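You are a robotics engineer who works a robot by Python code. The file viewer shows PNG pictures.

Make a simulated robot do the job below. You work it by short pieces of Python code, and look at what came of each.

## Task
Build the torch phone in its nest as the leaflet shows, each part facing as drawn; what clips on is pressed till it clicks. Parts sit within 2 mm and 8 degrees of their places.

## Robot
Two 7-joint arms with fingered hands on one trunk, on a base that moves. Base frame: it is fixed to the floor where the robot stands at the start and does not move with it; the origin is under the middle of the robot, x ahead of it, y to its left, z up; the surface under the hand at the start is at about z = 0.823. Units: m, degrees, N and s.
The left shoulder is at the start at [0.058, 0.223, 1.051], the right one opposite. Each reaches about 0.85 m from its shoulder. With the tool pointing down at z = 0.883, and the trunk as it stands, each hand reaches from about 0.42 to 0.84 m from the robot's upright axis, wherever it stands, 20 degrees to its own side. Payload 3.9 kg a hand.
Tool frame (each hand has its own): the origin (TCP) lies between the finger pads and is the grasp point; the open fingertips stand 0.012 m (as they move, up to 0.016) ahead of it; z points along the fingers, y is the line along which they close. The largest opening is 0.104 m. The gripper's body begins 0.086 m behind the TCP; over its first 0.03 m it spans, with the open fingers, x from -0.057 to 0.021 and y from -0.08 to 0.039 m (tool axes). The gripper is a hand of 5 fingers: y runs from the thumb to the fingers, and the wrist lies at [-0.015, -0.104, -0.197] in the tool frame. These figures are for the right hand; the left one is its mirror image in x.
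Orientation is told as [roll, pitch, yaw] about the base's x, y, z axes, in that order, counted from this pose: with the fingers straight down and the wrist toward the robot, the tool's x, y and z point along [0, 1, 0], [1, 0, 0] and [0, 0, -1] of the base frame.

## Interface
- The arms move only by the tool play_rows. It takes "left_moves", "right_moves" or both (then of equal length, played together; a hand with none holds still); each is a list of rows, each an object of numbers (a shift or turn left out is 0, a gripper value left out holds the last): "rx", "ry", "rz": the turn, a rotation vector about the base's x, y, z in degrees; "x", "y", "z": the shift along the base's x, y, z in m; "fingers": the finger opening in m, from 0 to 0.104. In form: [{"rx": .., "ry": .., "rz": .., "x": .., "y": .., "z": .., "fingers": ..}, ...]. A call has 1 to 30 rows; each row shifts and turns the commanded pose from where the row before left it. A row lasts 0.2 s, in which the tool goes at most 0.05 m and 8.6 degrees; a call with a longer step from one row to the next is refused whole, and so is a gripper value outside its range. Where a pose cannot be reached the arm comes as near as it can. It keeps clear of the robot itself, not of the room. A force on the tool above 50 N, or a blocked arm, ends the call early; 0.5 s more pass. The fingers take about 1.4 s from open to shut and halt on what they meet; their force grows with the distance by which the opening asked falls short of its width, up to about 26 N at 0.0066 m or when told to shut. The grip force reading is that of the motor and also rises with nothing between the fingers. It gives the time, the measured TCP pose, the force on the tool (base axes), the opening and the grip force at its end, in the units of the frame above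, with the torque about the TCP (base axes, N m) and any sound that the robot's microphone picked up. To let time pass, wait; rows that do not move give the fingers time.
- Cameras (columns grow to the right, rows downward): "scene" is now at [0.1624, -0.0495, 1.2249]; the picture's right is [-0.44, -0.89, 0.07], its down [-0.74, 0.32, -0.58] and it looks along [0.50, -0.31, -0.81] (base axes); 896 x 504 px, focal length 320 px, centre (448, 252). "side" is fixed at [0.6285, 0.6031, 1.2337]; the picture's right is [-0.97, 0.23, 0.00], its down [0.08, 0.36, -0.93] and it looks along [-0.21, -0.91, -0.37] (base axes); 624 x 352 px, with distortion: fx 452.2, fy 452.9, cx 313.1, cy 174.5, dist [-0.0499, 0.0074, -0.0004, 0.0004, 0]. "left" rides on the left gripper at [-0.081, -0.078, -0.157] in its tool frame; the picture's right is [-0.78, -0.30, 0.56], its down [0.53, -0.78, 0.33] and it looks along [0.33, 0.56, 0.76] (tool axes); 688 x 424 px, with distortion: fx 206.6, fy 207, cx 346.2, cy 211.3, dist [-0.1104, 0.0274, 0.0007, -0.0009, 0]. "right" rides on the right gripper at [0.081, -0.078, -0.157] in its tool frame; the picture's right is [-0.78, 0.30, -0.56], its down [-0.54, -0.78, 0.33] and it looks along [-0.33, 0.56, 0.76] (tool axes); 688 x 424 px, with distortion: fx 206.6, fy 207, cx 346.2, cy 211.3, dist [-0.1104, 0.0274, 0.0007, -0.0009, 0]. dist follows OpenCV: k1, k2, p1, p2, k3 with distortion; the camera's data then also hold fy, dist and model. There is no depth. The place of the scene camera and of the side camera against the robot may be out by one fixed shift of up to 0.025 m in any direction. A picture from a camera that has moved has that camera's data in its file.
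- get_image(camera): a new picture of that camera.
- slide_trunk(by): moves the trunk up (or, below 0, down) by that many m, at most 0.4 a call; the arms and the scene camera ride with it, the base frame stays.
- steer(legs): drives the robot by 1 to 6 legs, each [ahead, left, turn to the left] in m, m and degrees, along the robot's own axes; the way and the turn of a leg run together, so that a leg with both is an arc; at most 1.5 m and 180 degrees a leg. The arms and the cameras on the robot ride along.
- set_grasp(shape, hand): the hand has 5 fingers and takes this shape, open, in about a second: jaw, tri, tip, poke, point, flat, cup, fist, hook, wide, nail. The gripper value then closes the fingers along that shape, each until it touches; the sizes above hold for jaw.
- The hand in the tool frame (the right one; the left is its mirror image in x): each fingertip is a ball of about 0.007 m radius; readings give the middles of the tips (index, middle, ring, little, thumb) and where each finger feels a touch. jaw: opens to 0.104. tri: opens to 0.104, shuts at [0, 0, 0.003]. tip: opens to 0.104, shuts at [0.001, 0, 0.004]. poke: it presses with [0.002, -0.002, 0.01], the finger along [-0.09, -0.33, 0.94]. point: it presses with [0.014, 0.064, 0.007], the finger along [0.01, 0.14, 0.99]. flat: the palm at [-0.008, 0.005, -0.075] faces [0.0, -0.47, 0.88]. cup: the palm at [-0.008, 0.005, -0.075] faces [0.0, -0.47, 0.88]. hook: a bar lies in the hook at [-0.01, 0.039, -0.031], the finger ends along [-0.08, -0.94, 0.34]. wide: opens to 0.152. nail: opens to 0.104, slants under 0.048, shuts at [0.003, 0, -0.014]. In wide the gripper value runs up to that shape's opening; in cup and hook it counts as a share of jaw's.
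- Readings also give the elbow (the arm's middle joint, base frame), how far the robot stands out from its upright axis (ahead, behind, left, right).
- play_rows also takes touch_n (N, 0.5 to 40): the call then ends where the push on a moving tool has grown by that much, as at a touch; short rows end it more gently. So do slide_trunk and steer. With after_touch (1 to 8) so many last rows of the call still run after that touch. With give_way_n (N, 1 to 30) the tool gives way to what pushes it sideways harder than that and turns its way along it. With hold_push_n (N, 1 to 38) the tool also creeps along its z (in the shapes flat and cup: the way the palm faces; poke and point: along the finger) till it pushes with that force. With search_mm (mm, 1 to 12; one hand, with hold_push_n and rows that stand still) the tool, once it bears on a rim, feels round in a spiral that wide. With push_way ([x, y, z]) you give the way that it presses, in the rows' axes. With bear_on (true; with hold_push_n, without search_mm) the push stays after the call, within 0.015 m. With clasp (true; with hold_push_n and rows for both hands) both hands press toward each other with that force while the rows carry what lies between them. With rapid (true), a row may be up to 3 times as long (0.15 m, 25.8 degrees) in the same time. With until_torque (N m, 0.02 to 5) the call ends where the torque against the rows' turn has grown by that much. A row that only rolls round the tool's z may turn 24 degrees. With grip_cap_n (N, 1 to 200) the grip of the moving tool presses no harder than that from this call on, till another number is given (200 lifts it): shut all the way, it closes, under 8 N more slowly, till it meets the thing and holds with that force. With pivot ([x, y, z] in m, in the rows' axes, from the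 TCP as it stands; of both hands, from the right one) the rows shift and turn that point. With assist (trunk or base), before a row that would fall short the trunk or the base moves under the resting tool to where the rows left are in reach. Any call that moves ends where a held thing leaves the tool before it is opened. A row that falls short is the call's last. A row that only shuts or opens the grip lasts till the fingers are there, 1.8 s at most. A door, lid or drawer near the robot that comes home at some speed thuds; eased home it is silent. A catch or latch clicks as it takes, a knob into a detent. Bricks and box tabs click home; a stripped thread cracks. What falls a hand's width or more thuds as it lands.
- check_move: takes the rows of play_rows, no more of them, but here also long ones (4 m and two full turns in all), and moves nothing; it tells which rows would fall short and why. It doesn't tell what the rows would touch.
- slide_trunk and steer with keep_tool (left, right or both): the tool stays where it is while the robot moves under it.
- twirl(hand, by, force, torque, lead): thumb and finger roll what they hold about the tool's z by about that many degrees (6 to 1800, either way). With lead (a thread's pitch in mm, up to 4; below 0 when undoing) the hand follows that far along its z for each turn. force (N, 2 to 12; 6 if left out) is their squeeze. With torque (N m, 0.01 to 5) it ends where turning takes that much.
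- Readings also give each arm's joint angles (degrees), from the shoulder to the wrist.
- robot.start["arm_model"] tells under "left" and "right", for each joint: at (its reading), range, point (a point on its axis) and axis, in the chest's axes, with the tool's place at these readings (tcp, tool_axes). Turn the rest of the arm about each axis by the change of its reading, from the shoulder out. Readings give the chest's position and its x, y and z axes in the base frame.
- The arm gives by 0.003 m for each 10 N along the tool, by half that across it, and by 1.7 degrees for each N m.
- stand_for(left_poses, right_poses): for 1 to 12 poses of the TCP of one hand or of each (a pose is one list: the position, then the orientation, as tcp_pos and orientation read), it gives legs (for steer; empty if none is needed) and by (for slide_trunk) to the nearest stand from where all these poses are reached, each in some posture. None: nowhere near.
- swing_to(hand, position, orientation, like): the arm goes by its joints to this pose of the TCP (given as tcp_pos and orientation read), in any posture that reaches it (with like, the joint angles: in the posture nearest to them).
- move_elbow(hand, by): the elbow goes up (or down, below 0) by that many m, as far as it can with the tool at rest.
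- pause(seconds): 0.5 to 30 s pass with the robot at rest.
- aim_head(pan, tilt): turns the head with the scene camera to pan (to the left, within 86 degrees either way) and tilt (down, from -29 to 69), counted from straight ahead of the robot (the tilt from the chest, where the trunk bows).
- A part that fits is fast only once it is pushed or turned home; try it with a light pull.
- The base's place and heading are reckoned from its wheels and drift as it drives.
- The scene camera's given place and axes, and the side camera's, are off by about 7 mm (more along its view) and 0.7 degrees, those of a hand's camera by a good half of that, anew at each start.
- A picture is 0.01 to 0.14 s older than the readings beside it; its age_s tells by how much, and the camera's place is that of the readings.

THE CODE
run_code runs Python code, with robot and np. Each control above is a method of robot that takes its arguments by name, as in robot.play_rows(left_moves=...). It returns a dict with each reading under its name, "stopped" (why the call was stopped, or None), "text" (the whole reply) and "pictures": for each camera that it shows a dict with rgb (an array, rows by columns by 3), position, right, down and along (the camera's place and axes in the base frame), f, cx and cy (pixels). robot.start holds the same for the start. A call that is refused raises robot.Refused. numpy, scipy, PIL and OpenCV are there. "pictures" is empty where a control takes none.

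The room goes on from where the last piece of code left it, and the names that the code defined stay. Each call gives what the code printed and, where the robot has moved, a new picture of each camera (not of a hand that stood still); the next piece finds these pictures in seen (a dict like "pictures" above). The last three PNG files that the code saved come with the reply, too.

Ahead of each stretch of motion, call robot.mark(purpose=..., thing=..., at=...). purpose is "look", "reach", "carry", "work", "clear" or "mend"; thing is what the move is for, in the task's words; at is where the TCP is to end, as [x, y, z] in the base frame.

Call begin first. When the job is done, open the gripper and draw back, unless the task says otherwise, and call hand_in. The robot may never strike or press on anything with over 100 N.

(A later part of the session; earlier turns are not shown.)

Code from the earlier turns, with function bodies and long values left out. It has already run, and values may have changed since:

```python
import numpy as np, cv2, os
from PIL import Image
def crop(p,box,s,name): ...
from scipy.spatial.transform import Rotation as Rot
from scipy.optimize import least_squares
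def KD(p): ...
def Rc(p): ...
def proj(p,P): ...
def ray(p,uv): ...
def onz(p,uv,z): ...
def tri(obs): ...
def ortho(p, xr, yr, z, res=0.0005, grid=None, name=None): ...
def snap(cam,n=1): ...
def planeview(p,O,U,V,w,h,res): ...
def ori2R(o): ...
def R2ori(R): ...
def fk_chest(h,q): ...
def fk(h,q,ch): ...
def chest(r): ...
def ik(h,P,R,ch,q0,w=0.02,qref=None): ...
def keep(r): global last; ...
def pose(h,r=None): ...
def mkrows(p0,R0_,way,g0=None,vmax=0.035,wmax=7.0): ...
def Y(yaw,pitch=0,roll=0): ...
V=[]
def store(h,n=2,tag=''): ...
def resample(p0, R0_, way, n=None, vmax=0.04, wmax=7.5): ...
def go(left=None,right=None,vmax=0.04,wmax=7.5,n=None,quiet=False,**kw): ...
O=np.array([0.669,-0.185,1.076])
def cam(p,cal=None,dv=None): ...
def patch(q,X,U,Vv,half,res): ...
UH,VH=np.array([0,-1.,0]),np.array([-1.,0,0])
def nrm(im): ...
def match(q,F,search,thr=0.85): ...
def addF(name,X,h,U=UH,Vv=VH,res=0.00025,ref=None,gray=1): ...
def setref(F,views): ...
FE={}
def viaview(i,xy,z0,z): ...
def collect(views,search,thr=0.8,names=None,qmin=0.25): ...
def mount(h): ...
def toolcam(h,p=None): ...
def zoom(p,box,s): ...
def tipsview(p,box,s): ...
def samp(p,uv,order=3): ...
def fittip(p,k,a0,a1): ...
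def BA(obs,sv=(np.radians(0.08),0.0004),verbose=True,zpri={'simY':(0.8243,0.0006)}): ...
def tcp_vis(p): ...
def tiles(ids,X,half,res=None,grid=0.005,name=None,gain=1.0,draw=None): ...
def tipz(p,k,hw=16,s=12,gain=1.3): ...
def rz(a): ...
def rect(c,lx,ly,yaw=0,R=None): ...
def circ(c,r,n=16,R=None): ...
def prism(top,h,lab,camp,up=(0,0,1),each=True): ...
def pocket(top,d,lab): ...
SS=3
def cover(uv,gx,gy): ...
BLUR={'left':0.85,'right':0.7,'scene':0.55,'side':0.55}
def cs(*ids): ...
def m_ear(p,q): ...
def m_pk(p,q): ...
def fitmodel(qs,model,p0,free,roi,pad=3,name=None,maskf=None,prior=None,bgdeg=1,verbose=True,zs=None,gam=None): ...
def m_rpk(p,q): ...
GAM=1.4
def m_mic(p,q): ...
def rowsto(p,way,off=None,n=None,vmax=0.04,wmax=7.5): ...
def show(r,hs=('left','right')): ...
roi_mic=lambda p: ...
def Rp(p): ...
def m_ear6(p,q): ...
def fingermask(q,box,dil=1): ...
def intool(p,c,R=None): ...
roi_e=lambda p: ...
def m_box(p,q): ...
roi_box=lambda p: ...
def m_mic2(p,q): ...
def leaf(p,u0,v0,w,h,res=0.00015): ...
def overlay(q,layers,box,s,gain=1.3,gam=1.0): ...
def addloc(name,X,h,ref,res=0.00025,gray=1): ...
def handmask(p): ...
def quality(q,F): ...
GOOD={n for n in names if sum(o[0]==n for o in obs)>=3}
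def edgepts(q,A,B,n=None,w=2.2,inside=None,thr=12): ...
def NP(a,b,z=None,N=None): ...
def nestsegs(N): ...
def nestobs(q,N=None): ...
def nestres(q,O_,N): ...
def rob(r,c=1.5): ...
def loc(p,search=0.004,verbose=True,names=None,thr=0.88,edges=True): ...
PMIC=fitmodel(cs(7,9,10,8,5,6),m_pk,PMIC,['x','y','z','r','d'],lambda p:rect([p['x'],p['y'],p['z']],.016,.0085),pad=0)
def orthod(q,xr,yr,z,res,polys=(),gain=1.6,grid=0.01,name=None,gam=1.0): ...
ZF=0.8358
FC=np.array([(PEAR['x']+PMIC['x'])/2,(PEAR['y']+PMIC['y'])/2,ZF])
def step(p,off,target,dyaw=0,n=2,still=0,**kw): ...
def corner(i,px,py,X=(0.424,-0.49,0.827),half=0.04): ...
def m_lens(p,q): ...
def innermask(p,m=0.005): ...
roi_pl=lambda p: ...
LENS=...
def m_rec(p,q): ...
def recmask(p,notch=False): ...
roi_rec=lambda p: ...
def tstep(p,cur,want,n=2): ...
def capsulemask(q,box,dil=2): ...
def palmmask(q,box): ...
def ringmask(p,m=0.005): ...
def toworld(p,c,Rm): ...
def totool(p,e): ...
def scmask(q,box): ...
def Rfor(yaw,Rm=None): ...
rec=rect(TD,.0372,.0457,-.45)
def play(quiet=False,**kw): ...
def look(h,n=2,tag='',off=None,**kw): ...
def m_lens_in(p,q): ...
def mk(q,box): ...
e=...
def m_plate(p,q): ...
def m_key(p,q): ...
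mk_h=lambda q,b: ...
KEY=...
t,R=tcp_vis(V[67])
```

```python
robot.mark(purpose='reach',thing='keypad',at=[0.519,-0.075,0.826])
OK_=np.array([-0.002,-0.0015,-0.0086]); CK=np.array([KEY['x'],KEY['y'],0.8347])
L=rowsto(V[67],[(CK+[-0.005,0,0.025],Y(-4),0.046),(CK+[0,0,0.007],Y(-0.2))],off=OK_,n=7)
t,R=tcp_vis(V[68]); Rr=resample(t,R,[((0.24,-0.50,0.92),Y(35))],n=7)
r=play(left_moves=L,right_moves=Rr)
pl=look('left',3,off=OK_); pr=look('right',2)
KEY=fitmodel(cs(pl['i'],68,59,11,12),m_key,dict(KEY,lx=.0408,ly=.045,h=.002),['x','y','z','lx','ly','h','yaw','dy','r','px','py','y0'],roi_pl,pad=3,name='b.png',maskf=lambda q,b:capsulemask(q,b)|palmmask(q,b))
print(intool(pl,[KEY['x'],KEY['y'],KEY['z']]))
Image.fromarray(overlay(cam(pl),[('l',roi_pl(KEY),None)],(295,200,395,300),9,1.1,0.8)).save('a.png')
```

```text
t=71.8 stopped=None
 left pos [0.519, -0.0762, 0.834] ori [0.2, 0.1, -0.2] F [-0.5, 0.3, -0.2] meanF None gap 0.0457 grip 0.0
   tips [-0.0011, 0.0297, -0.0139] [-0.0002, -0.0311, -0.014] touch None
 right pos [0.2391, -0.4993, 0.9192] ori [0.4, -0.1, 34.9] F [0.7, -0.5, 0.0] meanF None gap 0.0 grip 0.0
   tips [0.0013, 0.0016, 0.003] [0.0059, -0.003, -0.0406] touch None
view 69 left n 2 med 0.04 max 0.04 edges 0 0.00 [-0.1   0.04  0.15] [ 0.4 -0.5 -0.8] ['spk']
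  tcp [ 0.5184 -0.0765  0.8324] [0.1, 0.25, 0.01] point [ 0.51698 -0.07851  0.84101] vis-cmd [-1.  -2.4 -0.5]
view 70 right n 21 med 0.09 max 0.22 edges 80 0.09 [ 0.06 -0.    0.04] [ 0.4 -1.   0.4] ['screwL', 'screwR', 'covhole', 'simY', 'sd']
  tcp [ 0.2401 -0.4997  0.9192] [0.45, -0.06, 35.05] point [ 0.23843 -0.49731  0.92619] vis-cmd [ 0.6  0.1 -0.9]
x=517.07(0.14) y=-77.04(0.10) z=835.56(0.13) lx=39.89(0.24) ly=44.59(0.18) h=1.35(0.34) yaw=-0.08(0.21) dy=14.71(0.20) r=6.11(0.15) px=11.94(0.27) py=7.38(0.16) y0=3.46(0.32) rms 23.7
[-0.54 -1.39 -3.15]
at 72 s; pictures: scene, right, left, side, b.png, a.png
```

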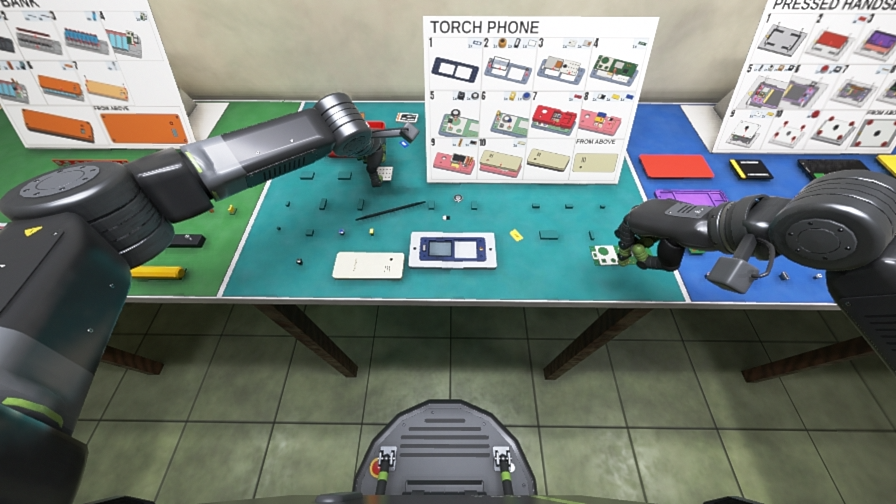

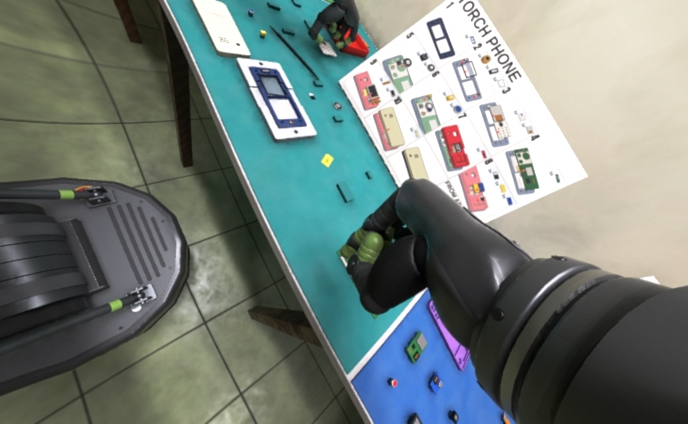

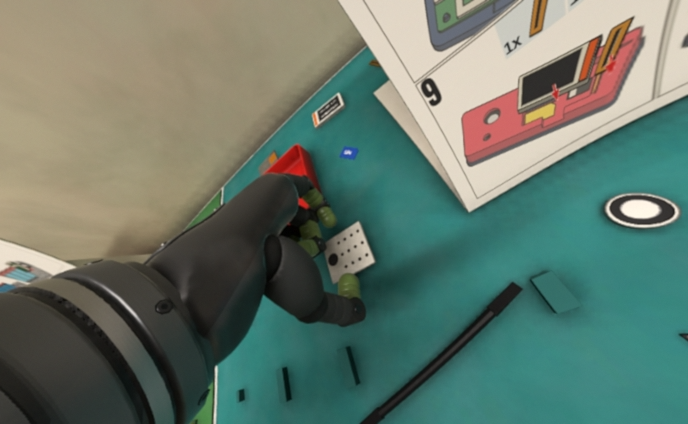

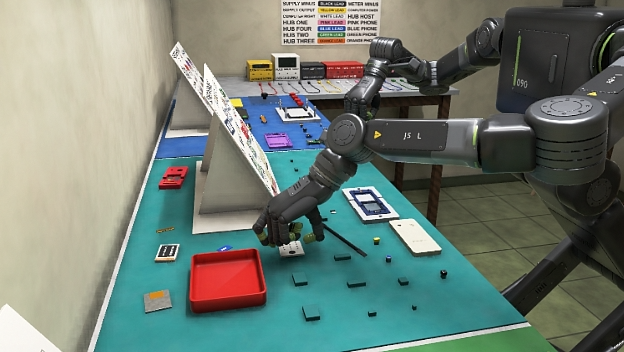

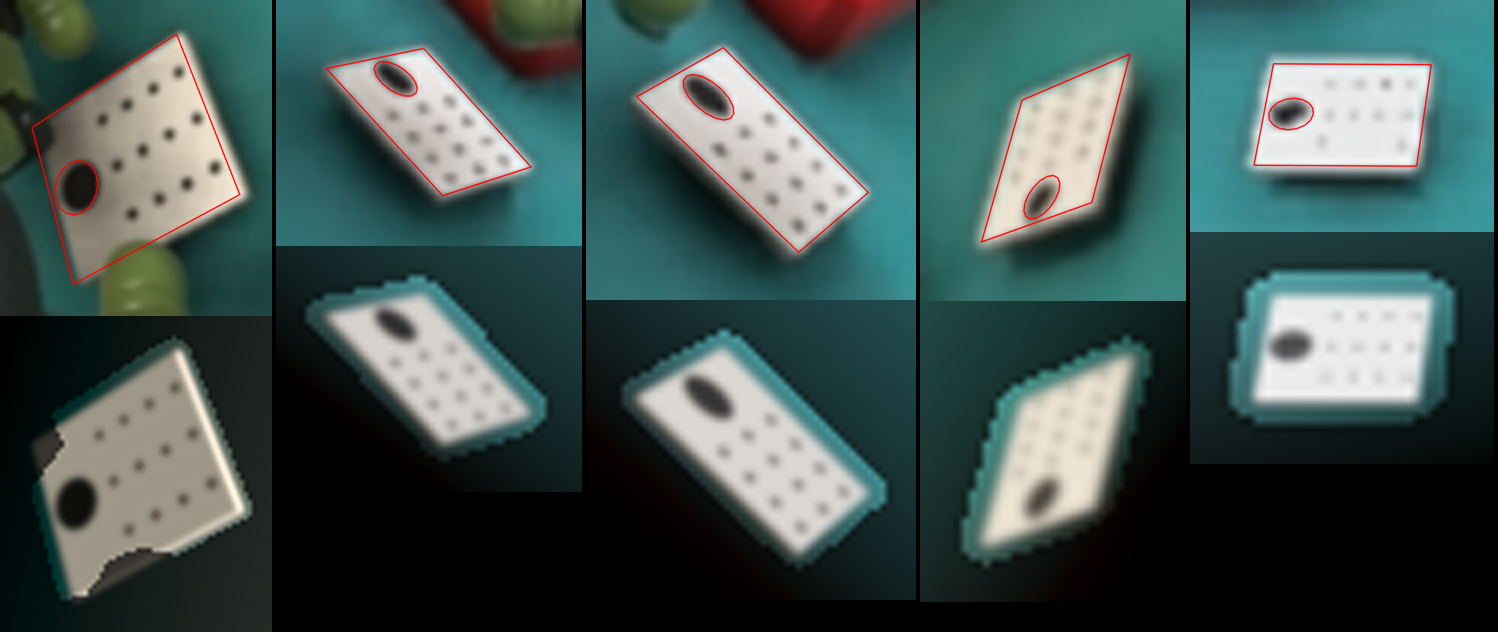

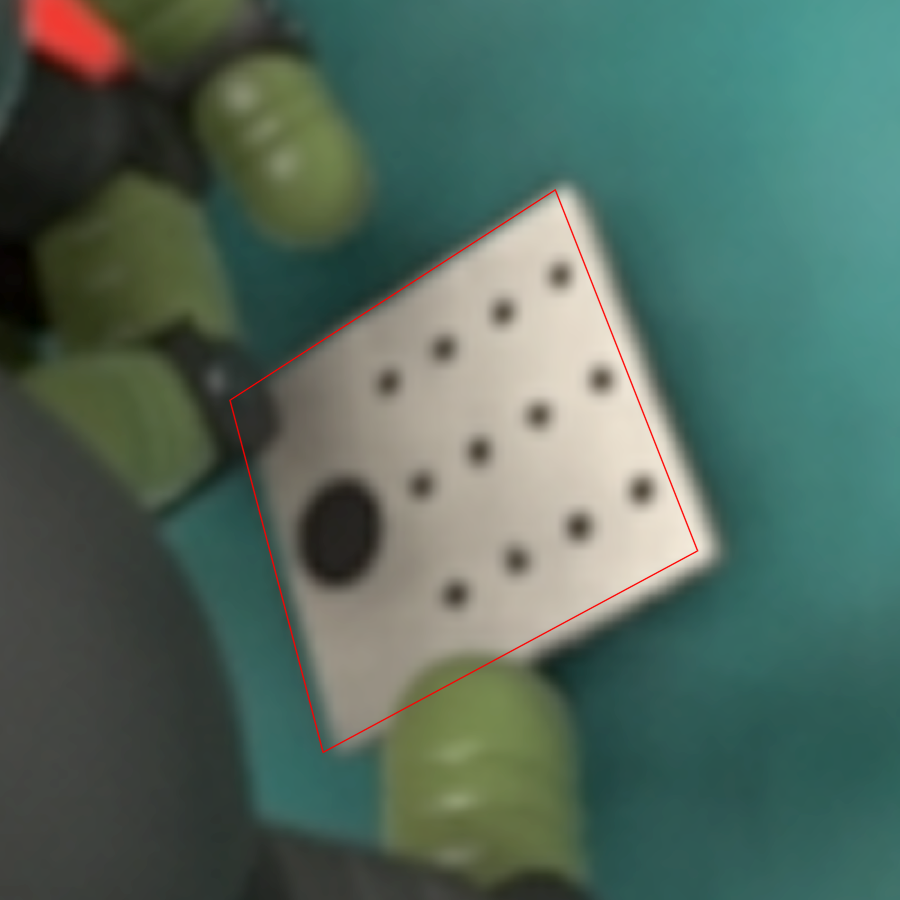

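```python
import inspect
def fitmodel(qs,model,p0,free,roi,pad=3,name=None,maskf=None,prior=None,bgdeg=1,verbose=True,zs=None,gam=None,grad=()):
    gam=gam or GAM
    data=[]
    for q in qs:
        uv=proj(q,roi(p0))
        if not np.isfinite(uv).all(): continue
        x0,y0=np.floor(uv.min(0)-pad-4).astype(int); x1,y1=np.ceil(uv.max(0)+pad+5).astype(int)
        x0=max(x0,0);y0=max(y0,0);x1=min(x1,q['rgb'].shape[1]);y1=min(y1,q['rgb'].shape[0])
        if x1-x0<5 or y1-y0<5: continue
        gx,gy=np.meshgrid(x0+(np.arange((x1-x0)*SS)-(SS-1)/2)/SS,y0+(np.arange((y1-y0)*SS)-(SS-1)/2)/SS); gx=gx.astype(np.float32);gy=gy.astype(np.float32)
        m=cover(uv,gx,gy)[1::SS,1::SS]>0.5
        if pad>0: m=cv2.dilate(m.astype(np.uint8),cv2.getStructuringElement(cv2.MORPH_ELLIPSE,(2*pad+1,2*pad+1)))>0
        if maskf is not None: m&=~maskf(q,(x0,y0,x1,y1))
        if m.sum()<10: continue
        I=q['rgbf'][y0:y1,x0:x1]; L=(I/255.)**gam; W=255/gam*(np.maximum(I,45)/255.)**(1-gam)
        data.append((q,(x0,y0,x1,y1),gx,gy,m,I,L,W))
    def cov2(uv,d):
        gx,gy=d[2],d[3]; out=np.zeros(gx.shape,np.float32)
        if not np.isfinite(uv).all(): return out,None
        a=np.maximum(np.floor((uv.min(0)-d[1][:2]-1)*SS).astype(int),0); b=np.ceil((uv.max(0)-d[1][:2]+2)*SS).astype(int)
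        sl=(slice(a[1],max(b[1],0)),slice(a[0],max(b[0],0)))
        if gx[sl].size==0: return out,None
        return cover(uv,gx[sl],gy[sl]),sl
    def rend(p,d):
        q,box,gx,gy,m,I,L,W=d; C={'bg':np.ones(gx.shape,np.float32)}
        for lab,poly,clip in model(p,q):
            c,sl=cov2(proj(q,poly),d)
            if lab not in C: C[lab]=np.zeros(gx.shape,np.float32)
            if sl is None: continue
            if clip is not None: c=np.minimum(c,cover(proj(q,clip),gx[sl],gy[sl]))
            for k in C: C[k][sl]*=(1-c)
            C[lab][sl]+=c
        sg=p.get('blur',1.0)*BLUR[q['cam']]*SS
        B={k:cv2.GaussianBlur(v,(0,0),sg)[1::SS,1::SS] for k,v in C.items()}
        X=(gx[1::SS,1::SS]-gx.mean())/np.ptp(gx)*2; Yy=(gy[1::SS,1::SS]-gy.mean())/np.ptp(gy)*2
        cols=list(B.values())
        for lab,deg in [('bg',bgdeg)]+[(l,2) for l in grad if l in B]:
            if deg>=1: cols+=[B[lab]*X,B[lab]*Yy]
            if deg>=2: cols+=[B[lab]*X*X,B[lab]*Yy*Yy,B[lab]*X*Yy]
        A=np.stack(cols,-1).astype(float); Am=A[m]; n=A.shape[-1]; co=np.zeros((n,3))
        for ch in range(3):
            w=W[m][:,ch]; Aw=Am*w[:,None]; b=L[m][:,ch]*w; lam=0.003*np.median(w)**2; pr=np.zeros(n); pr[:len(B)]=np.median(L[m][:,ch])
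            H=Aw.T@Aw+lam*np.eye(n); g=Aw.T@b+lam*pr; c=np.linalg.solve(H,g)
            neg=np.zeros(n); neg[:len(B)]=c[:len(B)]<0
            if neg.any(): c=np.linalg.solve(H+np.diag(neg*lam*1e5),g)
            co[:,ch]=c
        return A@co
    sc_=np.array([1.0 if k.startswith(('yaw','tilt')) else (0.1 if k=='blur' else 0.0003) for k in free])
    def par(x): p=dict(p0); p.update({k:p0[k]+v*s for k,v,s in zip(free,x,sc_)}); return p
    def f(x):
        p=par(x); r=[(((rend(p,d)-d[6])*d[7])[d[4]]).ravel()/6 for d in data]
        if prior: r.append(np.array([(p[k]-v[0])/v[1]*2 for k,v in prior.items()]))
        return np.concatenate(r)
    def jac(x):
        return np.stack([(f(x+e*0.15)-f(x-e*0.15))/0.3 for e in np.eye(len(x))],1)
    s=least_squares(f,np.zeros(len(free)),jac,loss='soft_l1',f_scale=2.0,max_nfev=25,xtol=1e-3,ftol=1e-4,x_scale=1.0)
    p=par(s.x); sd_=np.sqrt(np.diag(np.linalg.pinv(s.jac.T@s.jac))*np.mean(s.fun**2))*sc_*2.5
    if verbose: print(' '.join('%s=%.2f(%.2f)'%((k,p[k],e) if k.startswith(('yaw','tilt','blur')) else (k,p[k]*1e3,e*1e3)) for k,e in zip(free,sd_)),'rms %.1f'%(6*np.sqrt(np.mean(s.fun**2))))
    p['rms']=6*np.sqrt(np.mean(s.fun**2))
    if name:
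        ims=[]
        for d in data:
            z=zs or max(2,int((330 if len(data)>3 else 520)/max(d[5].shape[:2]))); Rn=255*np.clip(rend(p,d),0,1)**(1/gam); Rn[~d[4]]*=0.35
            g=min(2.2,235/np.percentile(d[5][d[4]],99))
            a=np.clip(cv2.resize(d[5],None,fx=z,fy=z,interpolation=cv2.INTER_CUBIC)*g,0,255).astype(np.uint8).copy(); b=np.clip(cv2.resize(Rn,None,fx=z,fy=z,interpolation=cv2.INTER_CUBIC)*g,0,255).astype(np.uint8)
            for lab,poly,clip in model(p,d[0]):
                if lab[-1] in 's0123456789f' : continue
                u=(proj(d[0],poly)-d[1][:2]+0.5)*z-0.5
                if np.isfinite(u).all(): cv2.polylines(a,[np.round(u*16).astype(np.int32)],True,(255,0,0),1,cv2.LINE_AA,4)
            ims.append(np.vstack([a,b]))
        H=max(i.shape[0] for i in ims); Image.fromarray(np.hstack([np.pad(i,((0,H-i.shape[0]),(0,4),(0,0))) for i in ims])).save(name)
    return p
Xs=np.array([FE[n]['X'] for n in FE if n.startswith('lf') and n in GOOD]); c0=Xs.mean(0); nL=np.linalg.svd(Xs-c0)[2][2]; nL*=-np.sign(nL[0])
UL2=np.cross([0,0,1],nL); UL2/=np.linalg.norm(UL2); UL2*=-np.sign(UL2[1]); VL2=np.cross(nL,UL2); VL2*=-np.sign(VL2[2]); OL=O-nL*((O-c0)@nL)
def addtri(name,X,h,ids,U=UH,Vv=VH,res=0.00025,gray=1,thr=0.85,search=0.004,zp=None):
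    addF(name,X,h,U,Vv,res=res,gray=gray); F=FE[name]; vs=[V[i] for i in ids]
    for it in range(2):
        F.pop('T',None)
        if not setref(F,vs): FE.pop(name); return
        ob=collect(vs,search,thr,names=[name])
        if len(ob)<3: FE.pop(name); print(name,'few',len(ob)); return
        X0=F['X'].copy()
        def f(x):
            r=[rob((proj(cam(V[o[1]]),x)-o[2])/0.15) for o in ob]
            if zp: r.append([(x[2]-zp[0])/zp[1]])
            return np.concatenate(r)
        s=least_squares(f,X0,x_scale=1e-3); F['X']=s.x; search=0.002
    setref(F,vs); GOOD.add(name); print(name,np.round(F['X'],4),len(ob),'%.2f'%(np.abs(s.fun).mean()*.15),end=' | ')
ids=[7,9,25,35,52,59,68,70,6,8,29,36]
for k,(u,v) in enumerate([(.018,.235),(.04,.265),(.075,.27),(.1,.262),(.08,.232),(.04,.205),(.125,.235)]):
    addtri('lfs%d'%k,OL+UL2*u+VL2*v,0.012,ids,UL2,VL2,res=0.0004)
addtri('simB',(0.627,-0.122,.8245),0.015,[68,59,52,11,12,8,70,6],search=0.006,zp=(.8245,.0003))
addtri('spudR',(0.4415,-0.178,.8248),0.008,[35,68,59,9,25,12,70],zp=(.8248,.001))
loc(V[69])
KEY=fitmodel(cs(69,67,68,59,11,12),m_key,dict(KEY,x=.5179,y=-.0767,z=.835,lx=.0408,ly=.045,h=.002,r=.0052),['x','y','z','lx','ly','h','yaw','dy','r','px','py','y0'],roi_pl,pad=3,name='b.png',maskf=lambda q,b:capsulemask(q,b)|palmmask(q,b),grad='b',bgdeg=2)
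print(intool(V[69],[KEY['x'],KEY['y'],KEY['z']]))
Image.fromarray(leaf(V[69],0.0,0.205,0.125,0.1,0.00009)).save('a.png')
```

```text
lfs0 [ 0.5287 -0.2018  0.8853] 12 0.08 | lfs1 [ 0.5133 -0.2236  0.8595] 12 0.07 | lfs2 [ 0.5107 -0.2588  0.8549] 12 0.08 | lfs3 [ 0.5144 -0.2838  0.8619] 10 0.07 | lfs4 [ 0.5295 -0.2638  0.8881] 12 0.05 | lfs5 [ 0.5429 -0.2234  0.9118] 11 0.07 | lfs6 [ 0.5277 -0.309   0.8854] 11 0.06 | simB few 1
spudR [ 0.4405 -0.1767  0.8259] 6 0.16 | view 69 left n 6 med 0.30 max 1.36 edges 0 0.00 [ 0.02 -0.22  0.04] [-0.1 -0.1  0.9] ['spk', 'spudR']
x=518.16(0.04) y=-76.62(0.04) z=834.87(0.04) lx=41.29(0.08) ly=45.25(0.07) h=1.33(0.14) yaw=-0.22(0.05) dy=15.08(0.05) r=5.66(0.03) px=12.06(0.05) py=7.48(0.03) y0=4.22(0.07) rms 7.8
[-0.67 -0.63 -0.27]
at 72 s; pictures: b.png, a.png
```

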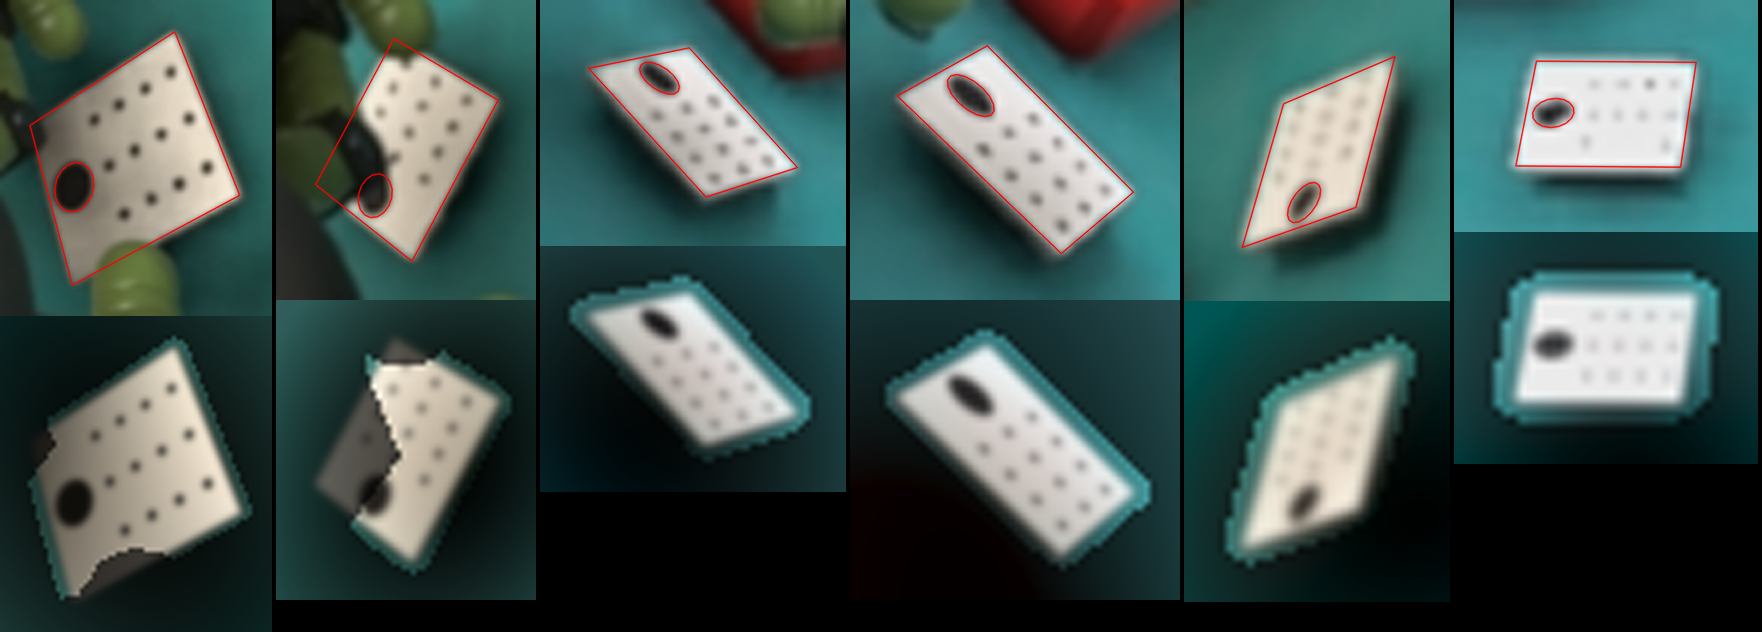

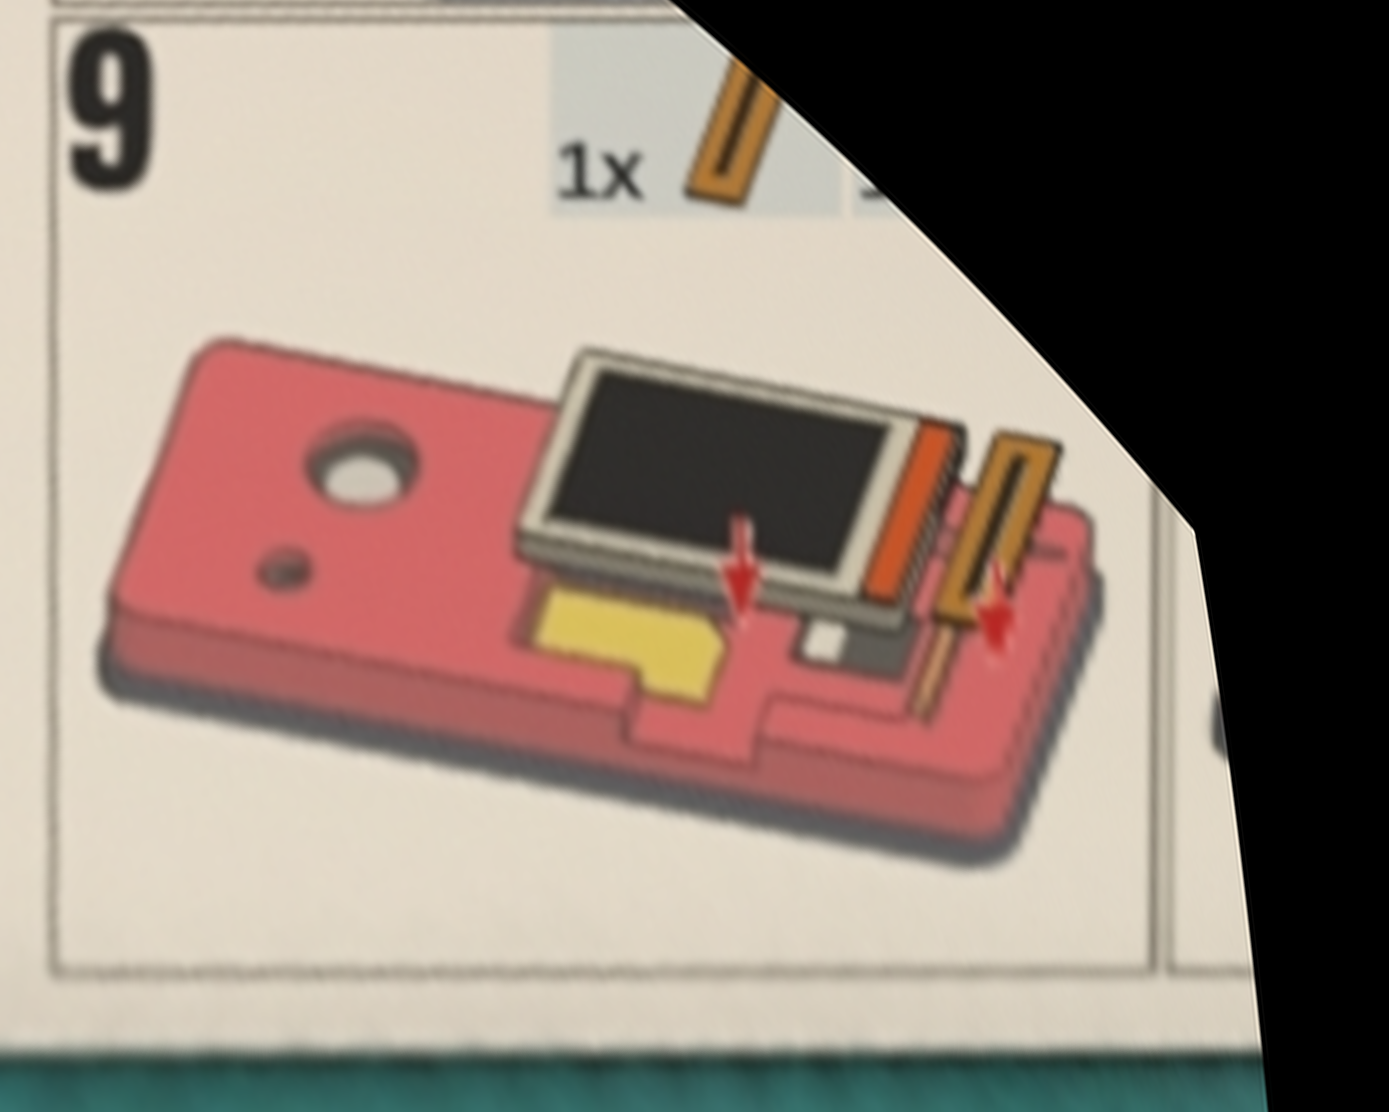

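```python
robot.mark(purpose='reach',thing='keypad',at=[0.519,-0.076,0.826])
r=play(left_moves=tstep(V[69],(-0.67,-0.63,-0.27),(-0.6,-1.5,-9.0))+[dict()])
pl=look('left',2,off=OK_)
mk_p=lambda q,b:capsulemask(q,b)|palmmask(q,b)
e=fitmodel([cam(pl)],m_key,KEY,['x','y','z'],roi_pl,pad=3,maskf=mk_p,grad='b',bgdeg=2)
ct=intool(pl,[e['x'],e['y'],e['z']]); print(ct,intool(pl,[KEY['x'],KEY['y'],KEY['z']]))
```

```text
t=73.2 stopped=None
 left pos [0.519, -0.075, 0.8261] ori [0.2, 0.2, -0.1] F [-0.1, 0.4, -0.2] meanF None gap 0.0457 grip 0.1
   tips [-0.0011, 0.0297, -0.0139] [-0.0002, -0.0311, -0.014] touch None
view 71 left n 5 med 0.22 max 1.49 edges 0 0.00 [-0.14 -0.16  0.02] [ 0.4 -0.7  0.7] ['spudR']
  tcp [ 0.5193 -0.0752  0.8257] [0.11, 0.02, -0.03] point [ 0.51779 -0.07721  0.83433] vis-cmd [-1.  -1.   1.6]
x=517.92(0.11) y=-76.66(0.11) z=834.95(0.20) rms 7.2
[-1.45 -1.37 -9.22] [-1.42 -1.13 -9.14]
at 73 s; pictures: scene, left, side
```

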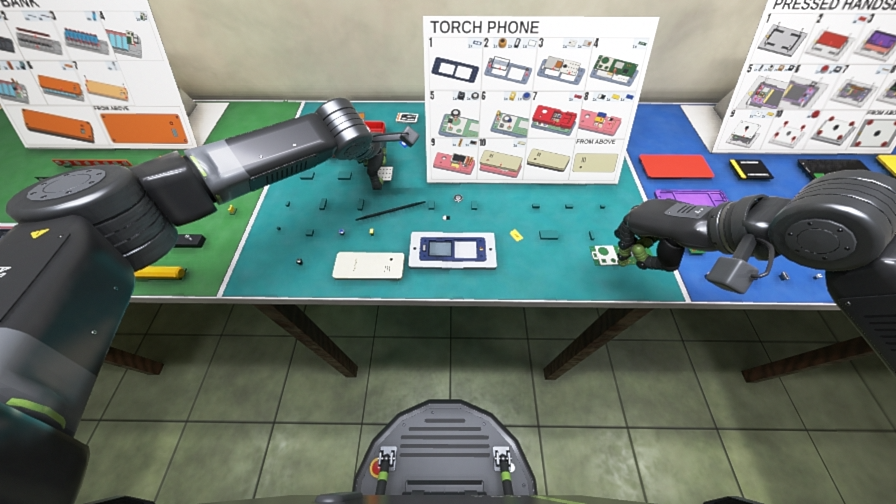

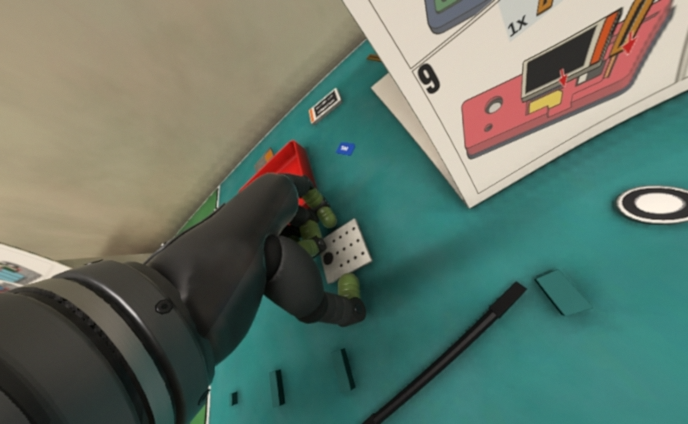

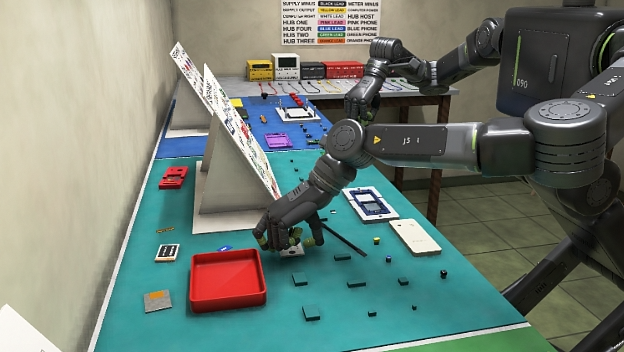

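```python
r=play(left_moves=[dict(fingers=0.0),dict(),dict(),dict()],grip_cap_n=3)
if r['left_finger_gap']>0.028:
    robot.mark(purpose='carry',thing='keypad',at=[0.319,-0.258,0.829])
    r=play(left_moves=[dict(z=0.005),dict(z=0.010),dict(z=0.012,x=-0.012,y=-0.003)])
pl=look('left',3,off=OK_)
c_,Rm=totool(V[71],dict(KEY,tiltx=0.,tilty=0.))
e=dict(KEY,**toworld(pl,c_+[0,-.001,.0005],Rm))
for it in range(2): e=fitmodel([cam(pl)],m_key,e,['x','y','z','tiltx','tilty','yaw'],roi_pl,pad=3,maskf=mk_p,grad='b',bgdeg=2,name='a.png')
CH,RH=totool(pl,e); print(np.round(CH*1e3,2),np.round(RH,3))
```

```text
t=74.6 stopped=None
 left pos [0.5188, -0.0753, 0.8264] ori [0.2, 0.2, -0.2] F [0.5, 0.6, 0.8] meanF [-0.12, -0.29, 0.54] gap 0.035 grip 3.0
   tips [-0.0021, 0.0238, -0.0141] [-0.0018, -0.0275, -0.0139] touch [[0.0018, 0.02, -0.0081], None, None, None, [0.0013, -0.0208, -0.007]]
t=75.7 stopped=None
 left pos [0.5082, -0.0771, 0.8523] ori [0.2, 0.1, -0.1] F [0.9, 0.1, -0.2] meanF None gap 0.0349 grip 3.3
   tips [-0.0021, 0.0238, -0.0141] [-0.0018, -0.0275, -0.0139] touch [[0.0023, 0.0199, -0.0077], None, None, None, [0.0008, -0.0214, -0.0069]]
view 72 left n 9 med 0.17 max 1.15 edges 0 0.00 [-0.11 -0.12 -0.04] [0.1 0.8 0.2] ['spk', 'spudR']
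  tcp [ 0.5079 -0.077   0.8521] [0.1, 0.0, -0.07] point [ 0.50638 -0.07902  0.86072] vis-cmd [-0.4  0.1  1. ]
x=507.30(0.16) y=-78.76(0.16) z=860.24(0.30) tiltx=3.67(0.25) tilty=-0.64(0.27) yaw=0.18(0.12) rms 7.3
x=507.30(0.16) y=-78.75(0.16) z=860.22(0.29) tiltx=3.68(0.24) tilty=-0.71(0.26) yaw=0.16(0.11) rms 7.3
[-1.72 -0.58 -8.1 ] [[ 0.004  0.998 -0.062]
 [ 1.    -0.005 -0.012]
 [-0.013 -0.062 -0.998]]
at 76 s; pictures: scene, left, side, a.png
```

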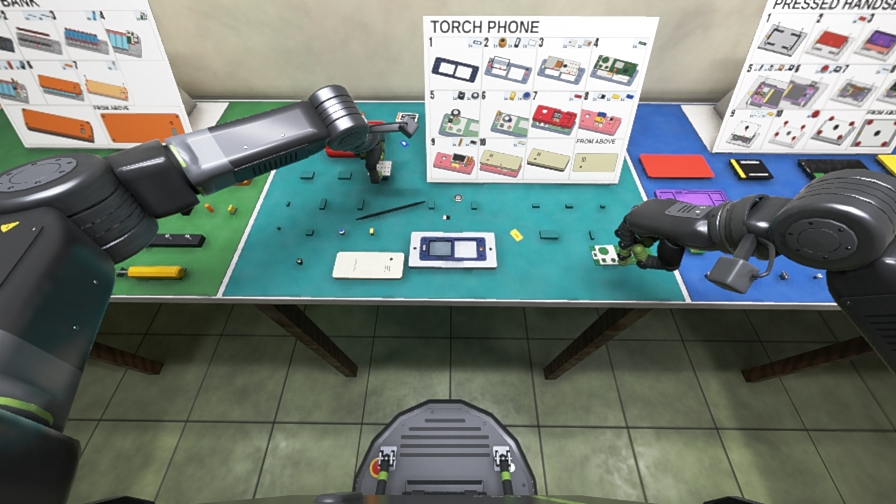

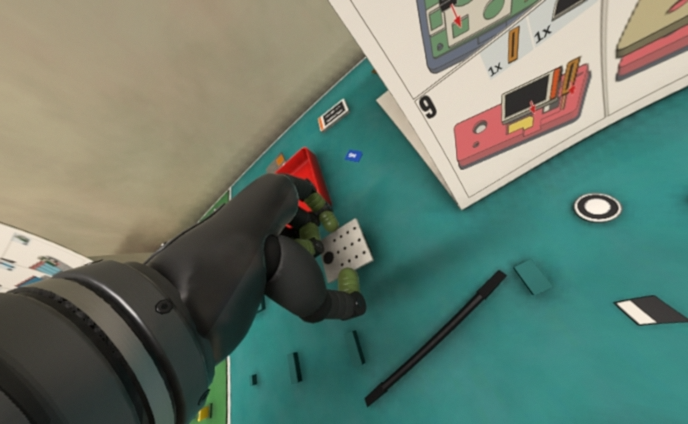

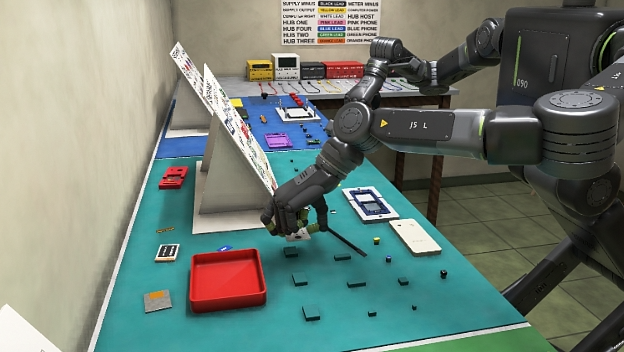

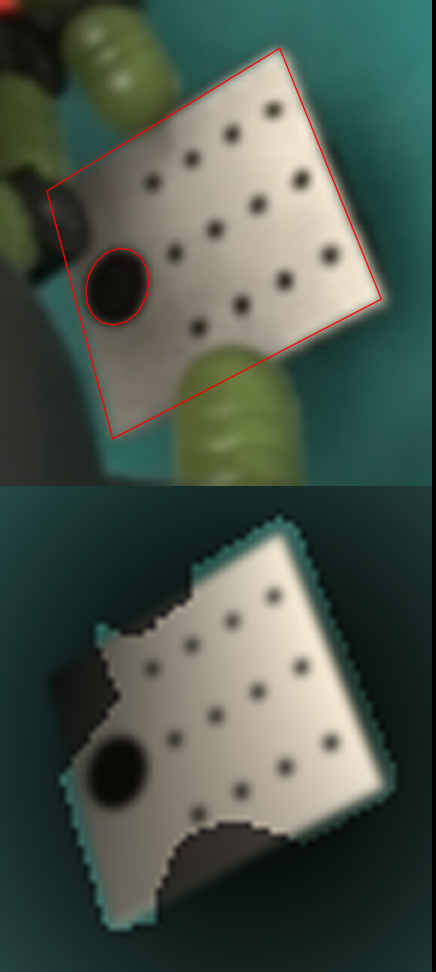

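```python
TK=np.array([0.3172,-0.25915,ZF])
Rt=Rot.from_euler('xyz',[4.5,0,-0.45],degrees=True).as_matrix()@RH.T; print(R2ori(Rt))
L=rowsto(pl,[((0.43,-0.11,0.872),Rt),((0.33,-0.24,0.866),Rt),(TK+[0,0,0.010],Rt)],off=CH); print(len(L))
ck=robot.check_move(left_moves=L+[dict(z=-0.011)]); print(ck['text'][:200])
if 'every row' in ck['text']:
    r=play(left_moves=L+[dict()]); pl=look('left',3,off=CH); pr=look('right',2)
    e=dict(KEY,**toworld(pl,CH,RH))
    e=fitmodel([cam(pl)],m_key,e,['x','y','z','tiltx','tilty','yaw'],lambda p:rect([p['x'],p['y'],p['z']],.036,.041,R=Rp(p)),pad=0,maskf=mk_p,grad='b',bgdeg=0)
    c_,Rm=totool(pl,e); print(np.round(c_*1e3,2),np.round(Rm,3))
    reck=rect(TK,.0415,.0457,-.45)
    orthod(cam(pl),(0.275,0.36),(-0.32,-0.17),ZF,0.0001,[reck,rec,circ([PMIC['x'],PMIC['y'],ZF],.0035),rect(FC,.0525,.1245,-.45)],gain=1.4,gam=0.7,name='a.png')
    orthod(cam(pr),(0.275,0.36),(-0.32,-0.17),ZF,0.0001,[reck,roi_pl(e)],gain=1.1,gam=0.8,name='b.png')
```

```text
[ 0.92066044  0.72101425 -0.67052071]
7
every row is in reach
left fingertips at the last pose, as now bent (base frame): [[0.342, -0.261, 0.84], [0.314, -0.25, 0.879], [0.313, -0.234, 0.888], [0.312, -0.223, 0.894], [0.291, -0.26, 0.841]]
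t=77.8 stopped=None
 left pos [0.3173, -0.2584, 0.8378] ori [1.0, 0.6, -0.9] F [-0.2, -0.3, -0.3] meanF None gap 0.0349 grip 3.0
   tips [-0.0021, 0.0238, -0.0141] [-0.0018, -0.0275, -0.0139] touch [[0.0034, 0.0198, -0.0073], None, None, None, [0.0007, -0.0214, -0.0068]]
view 73 left n 15 med 0.08 max 0.28 edges 50 0.05 [-0.04  0.01  0.06] [ 2.1 -0.2  0.3] ['screwR', 'covhole', 'simY']
  tcp [ 0.3177 -0.2582  0.8382] [0.91, 0.58, -0.78] point [ 0.31723 -0.26008  0.84629] vis-cmd [-0.3 -0.8  1.5]
view 74 right n 26 med 0.09 max 0.21 edges 64 0.08 [ 0.03  0.05 -0.02] [-0.1  0.   0.7] ['screwR', 'covhole', 'simY']
  tcp [ 0.2392 -0.4994  0.9198] [0.43, -0.03, 35.07] point [ 0.23753 -0.49698  0.92678] vis-cmd [-0.4  0.4 -0.3]
x=316.46(0.24) y=-261.09(0.25) z=847.65(0.46) tiltx=4.76(0.39) tilty=0.64(0.45) yaw=-0.14(0.19) rms 7.1
[-2.73 -1.34 -9.47] [[ 0.011  0.998 -0.067]
 [ 1.    -0.011  0.002]
 [ 0.001 -0.067 -0.998]]
at 78 s; pictures: scene, left, side, a.png, b.png
```

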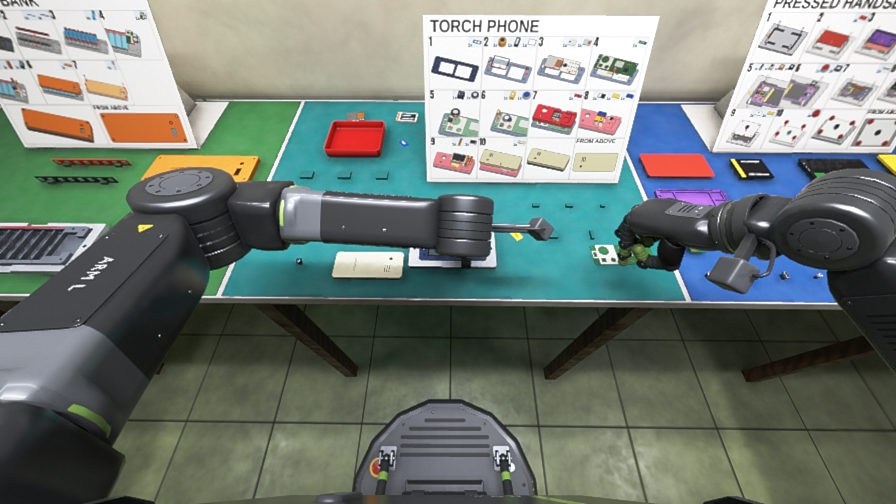

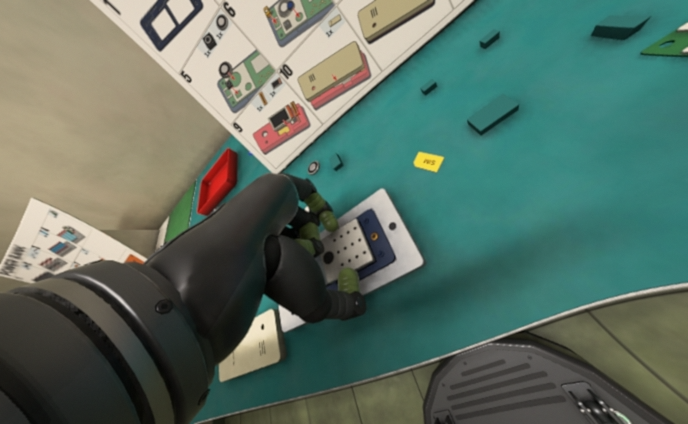

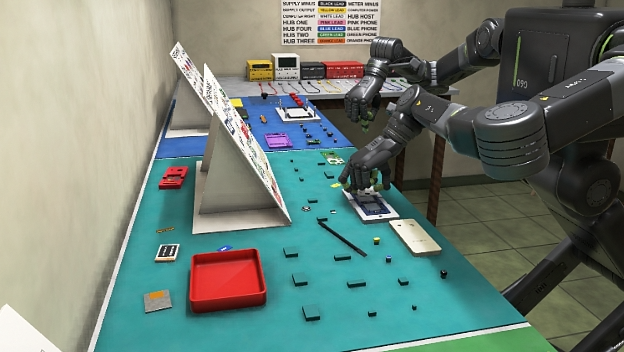

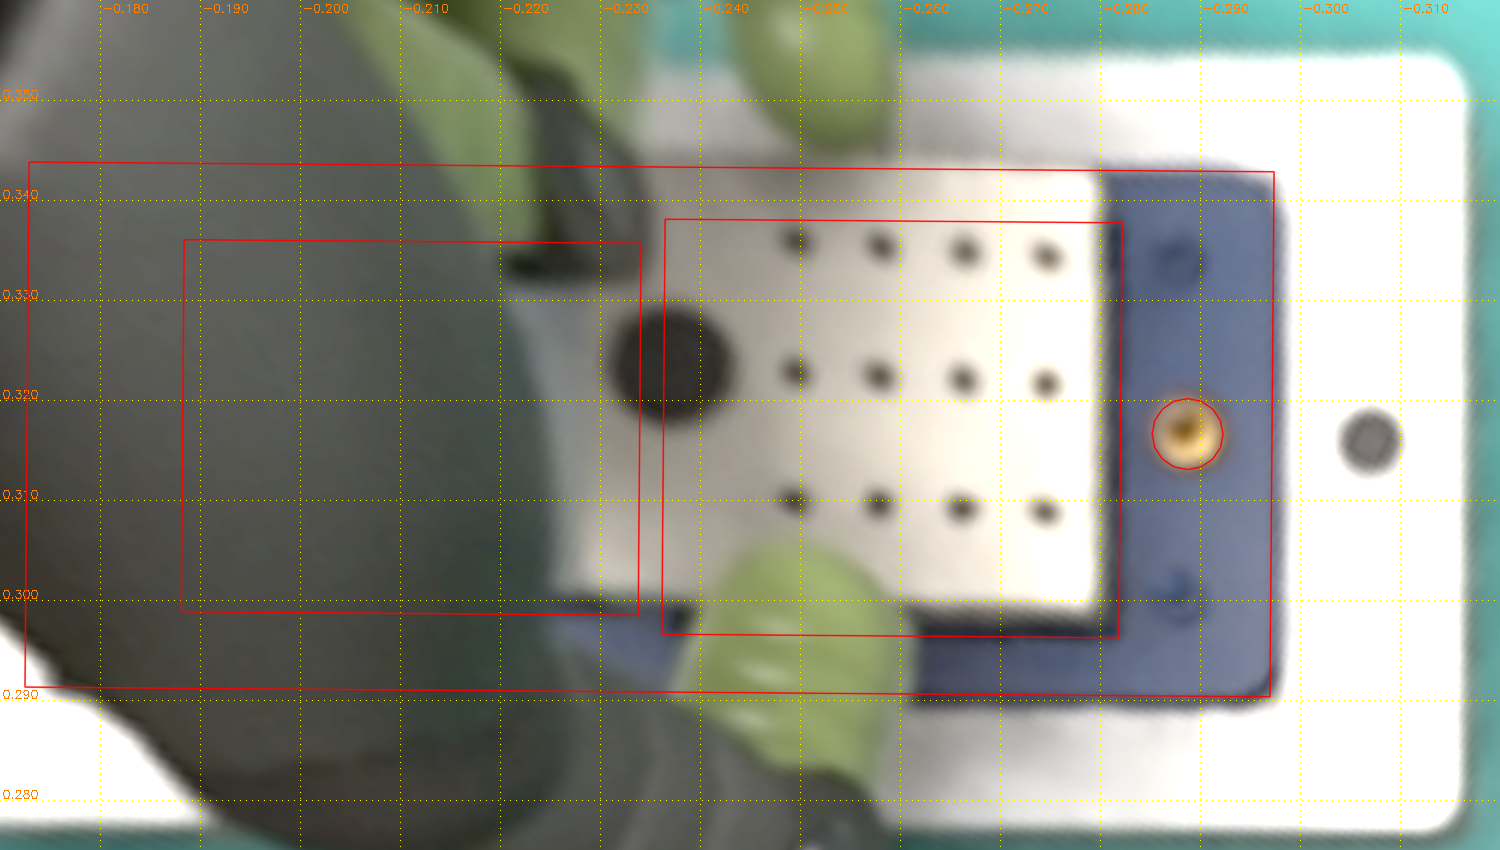

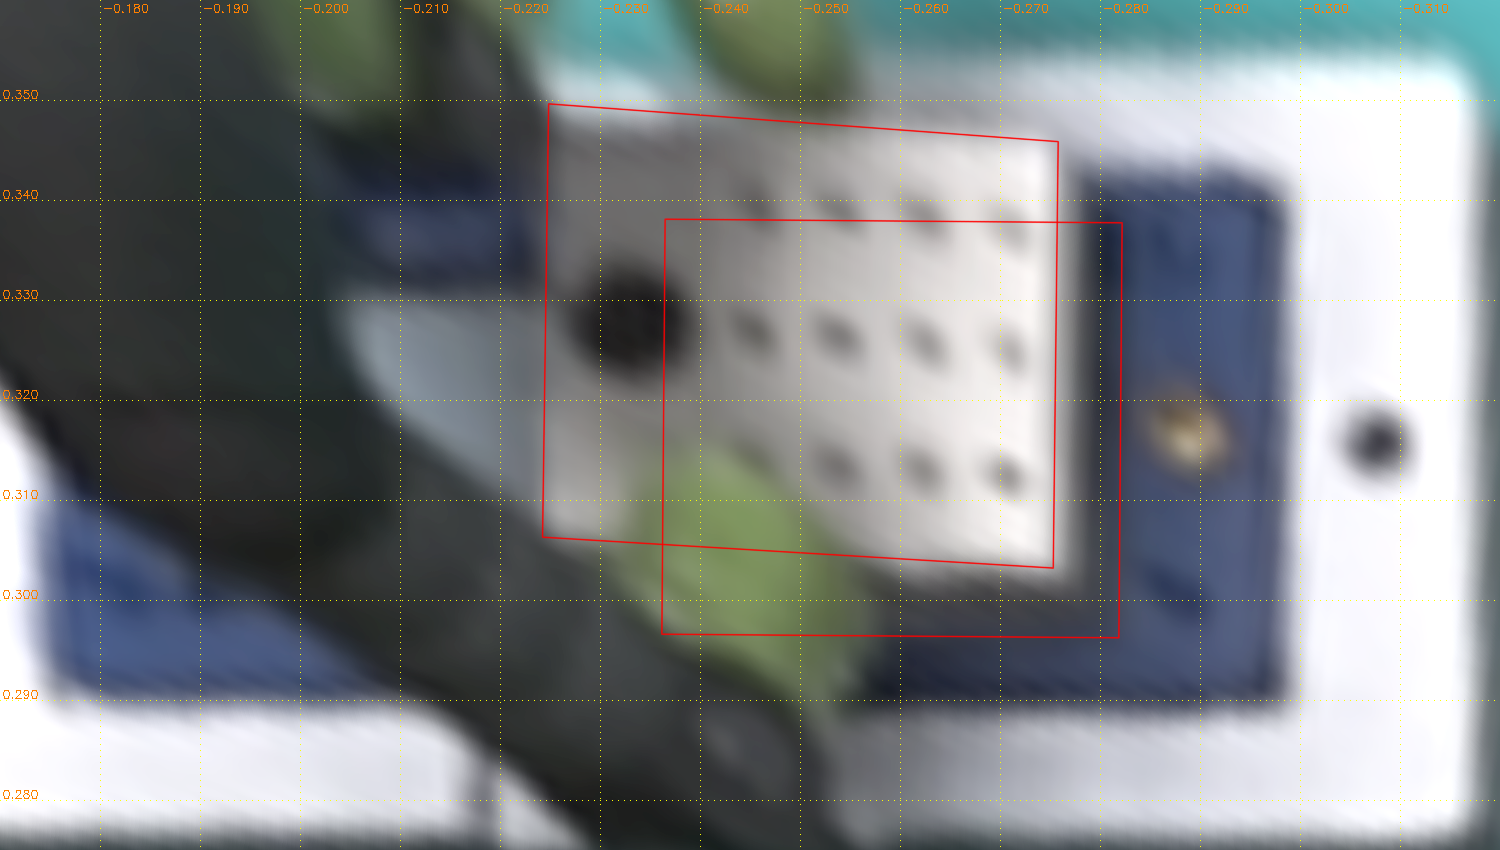

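```python
import inspect
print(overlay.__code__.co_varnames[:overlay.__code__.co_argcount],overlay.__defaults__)
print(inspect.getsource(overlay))
pl=V[73];pr=V[74]
w=toworld(pl,CH,RH); print(w)
```

```text
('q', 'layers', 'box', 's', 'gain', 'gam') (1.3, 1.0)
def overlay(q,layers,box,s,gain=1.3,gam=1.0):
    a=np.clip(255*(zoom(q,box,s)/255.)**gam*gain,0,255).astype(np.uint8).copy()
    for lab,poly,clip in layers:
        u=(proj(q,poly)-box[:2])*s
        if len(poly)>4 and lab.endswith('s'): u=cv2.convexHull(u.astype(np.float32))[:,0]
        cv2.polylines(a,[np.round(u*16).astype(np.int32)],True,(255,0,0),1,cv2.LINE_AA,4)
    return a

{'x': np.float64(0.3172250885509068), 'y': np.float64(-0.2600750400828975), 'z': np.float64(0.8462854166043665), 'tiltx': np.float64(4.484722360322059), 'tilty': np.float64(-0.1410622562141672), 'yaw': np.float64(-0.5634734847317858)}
at 78 s; pictures: none, as the robot has not moved
```

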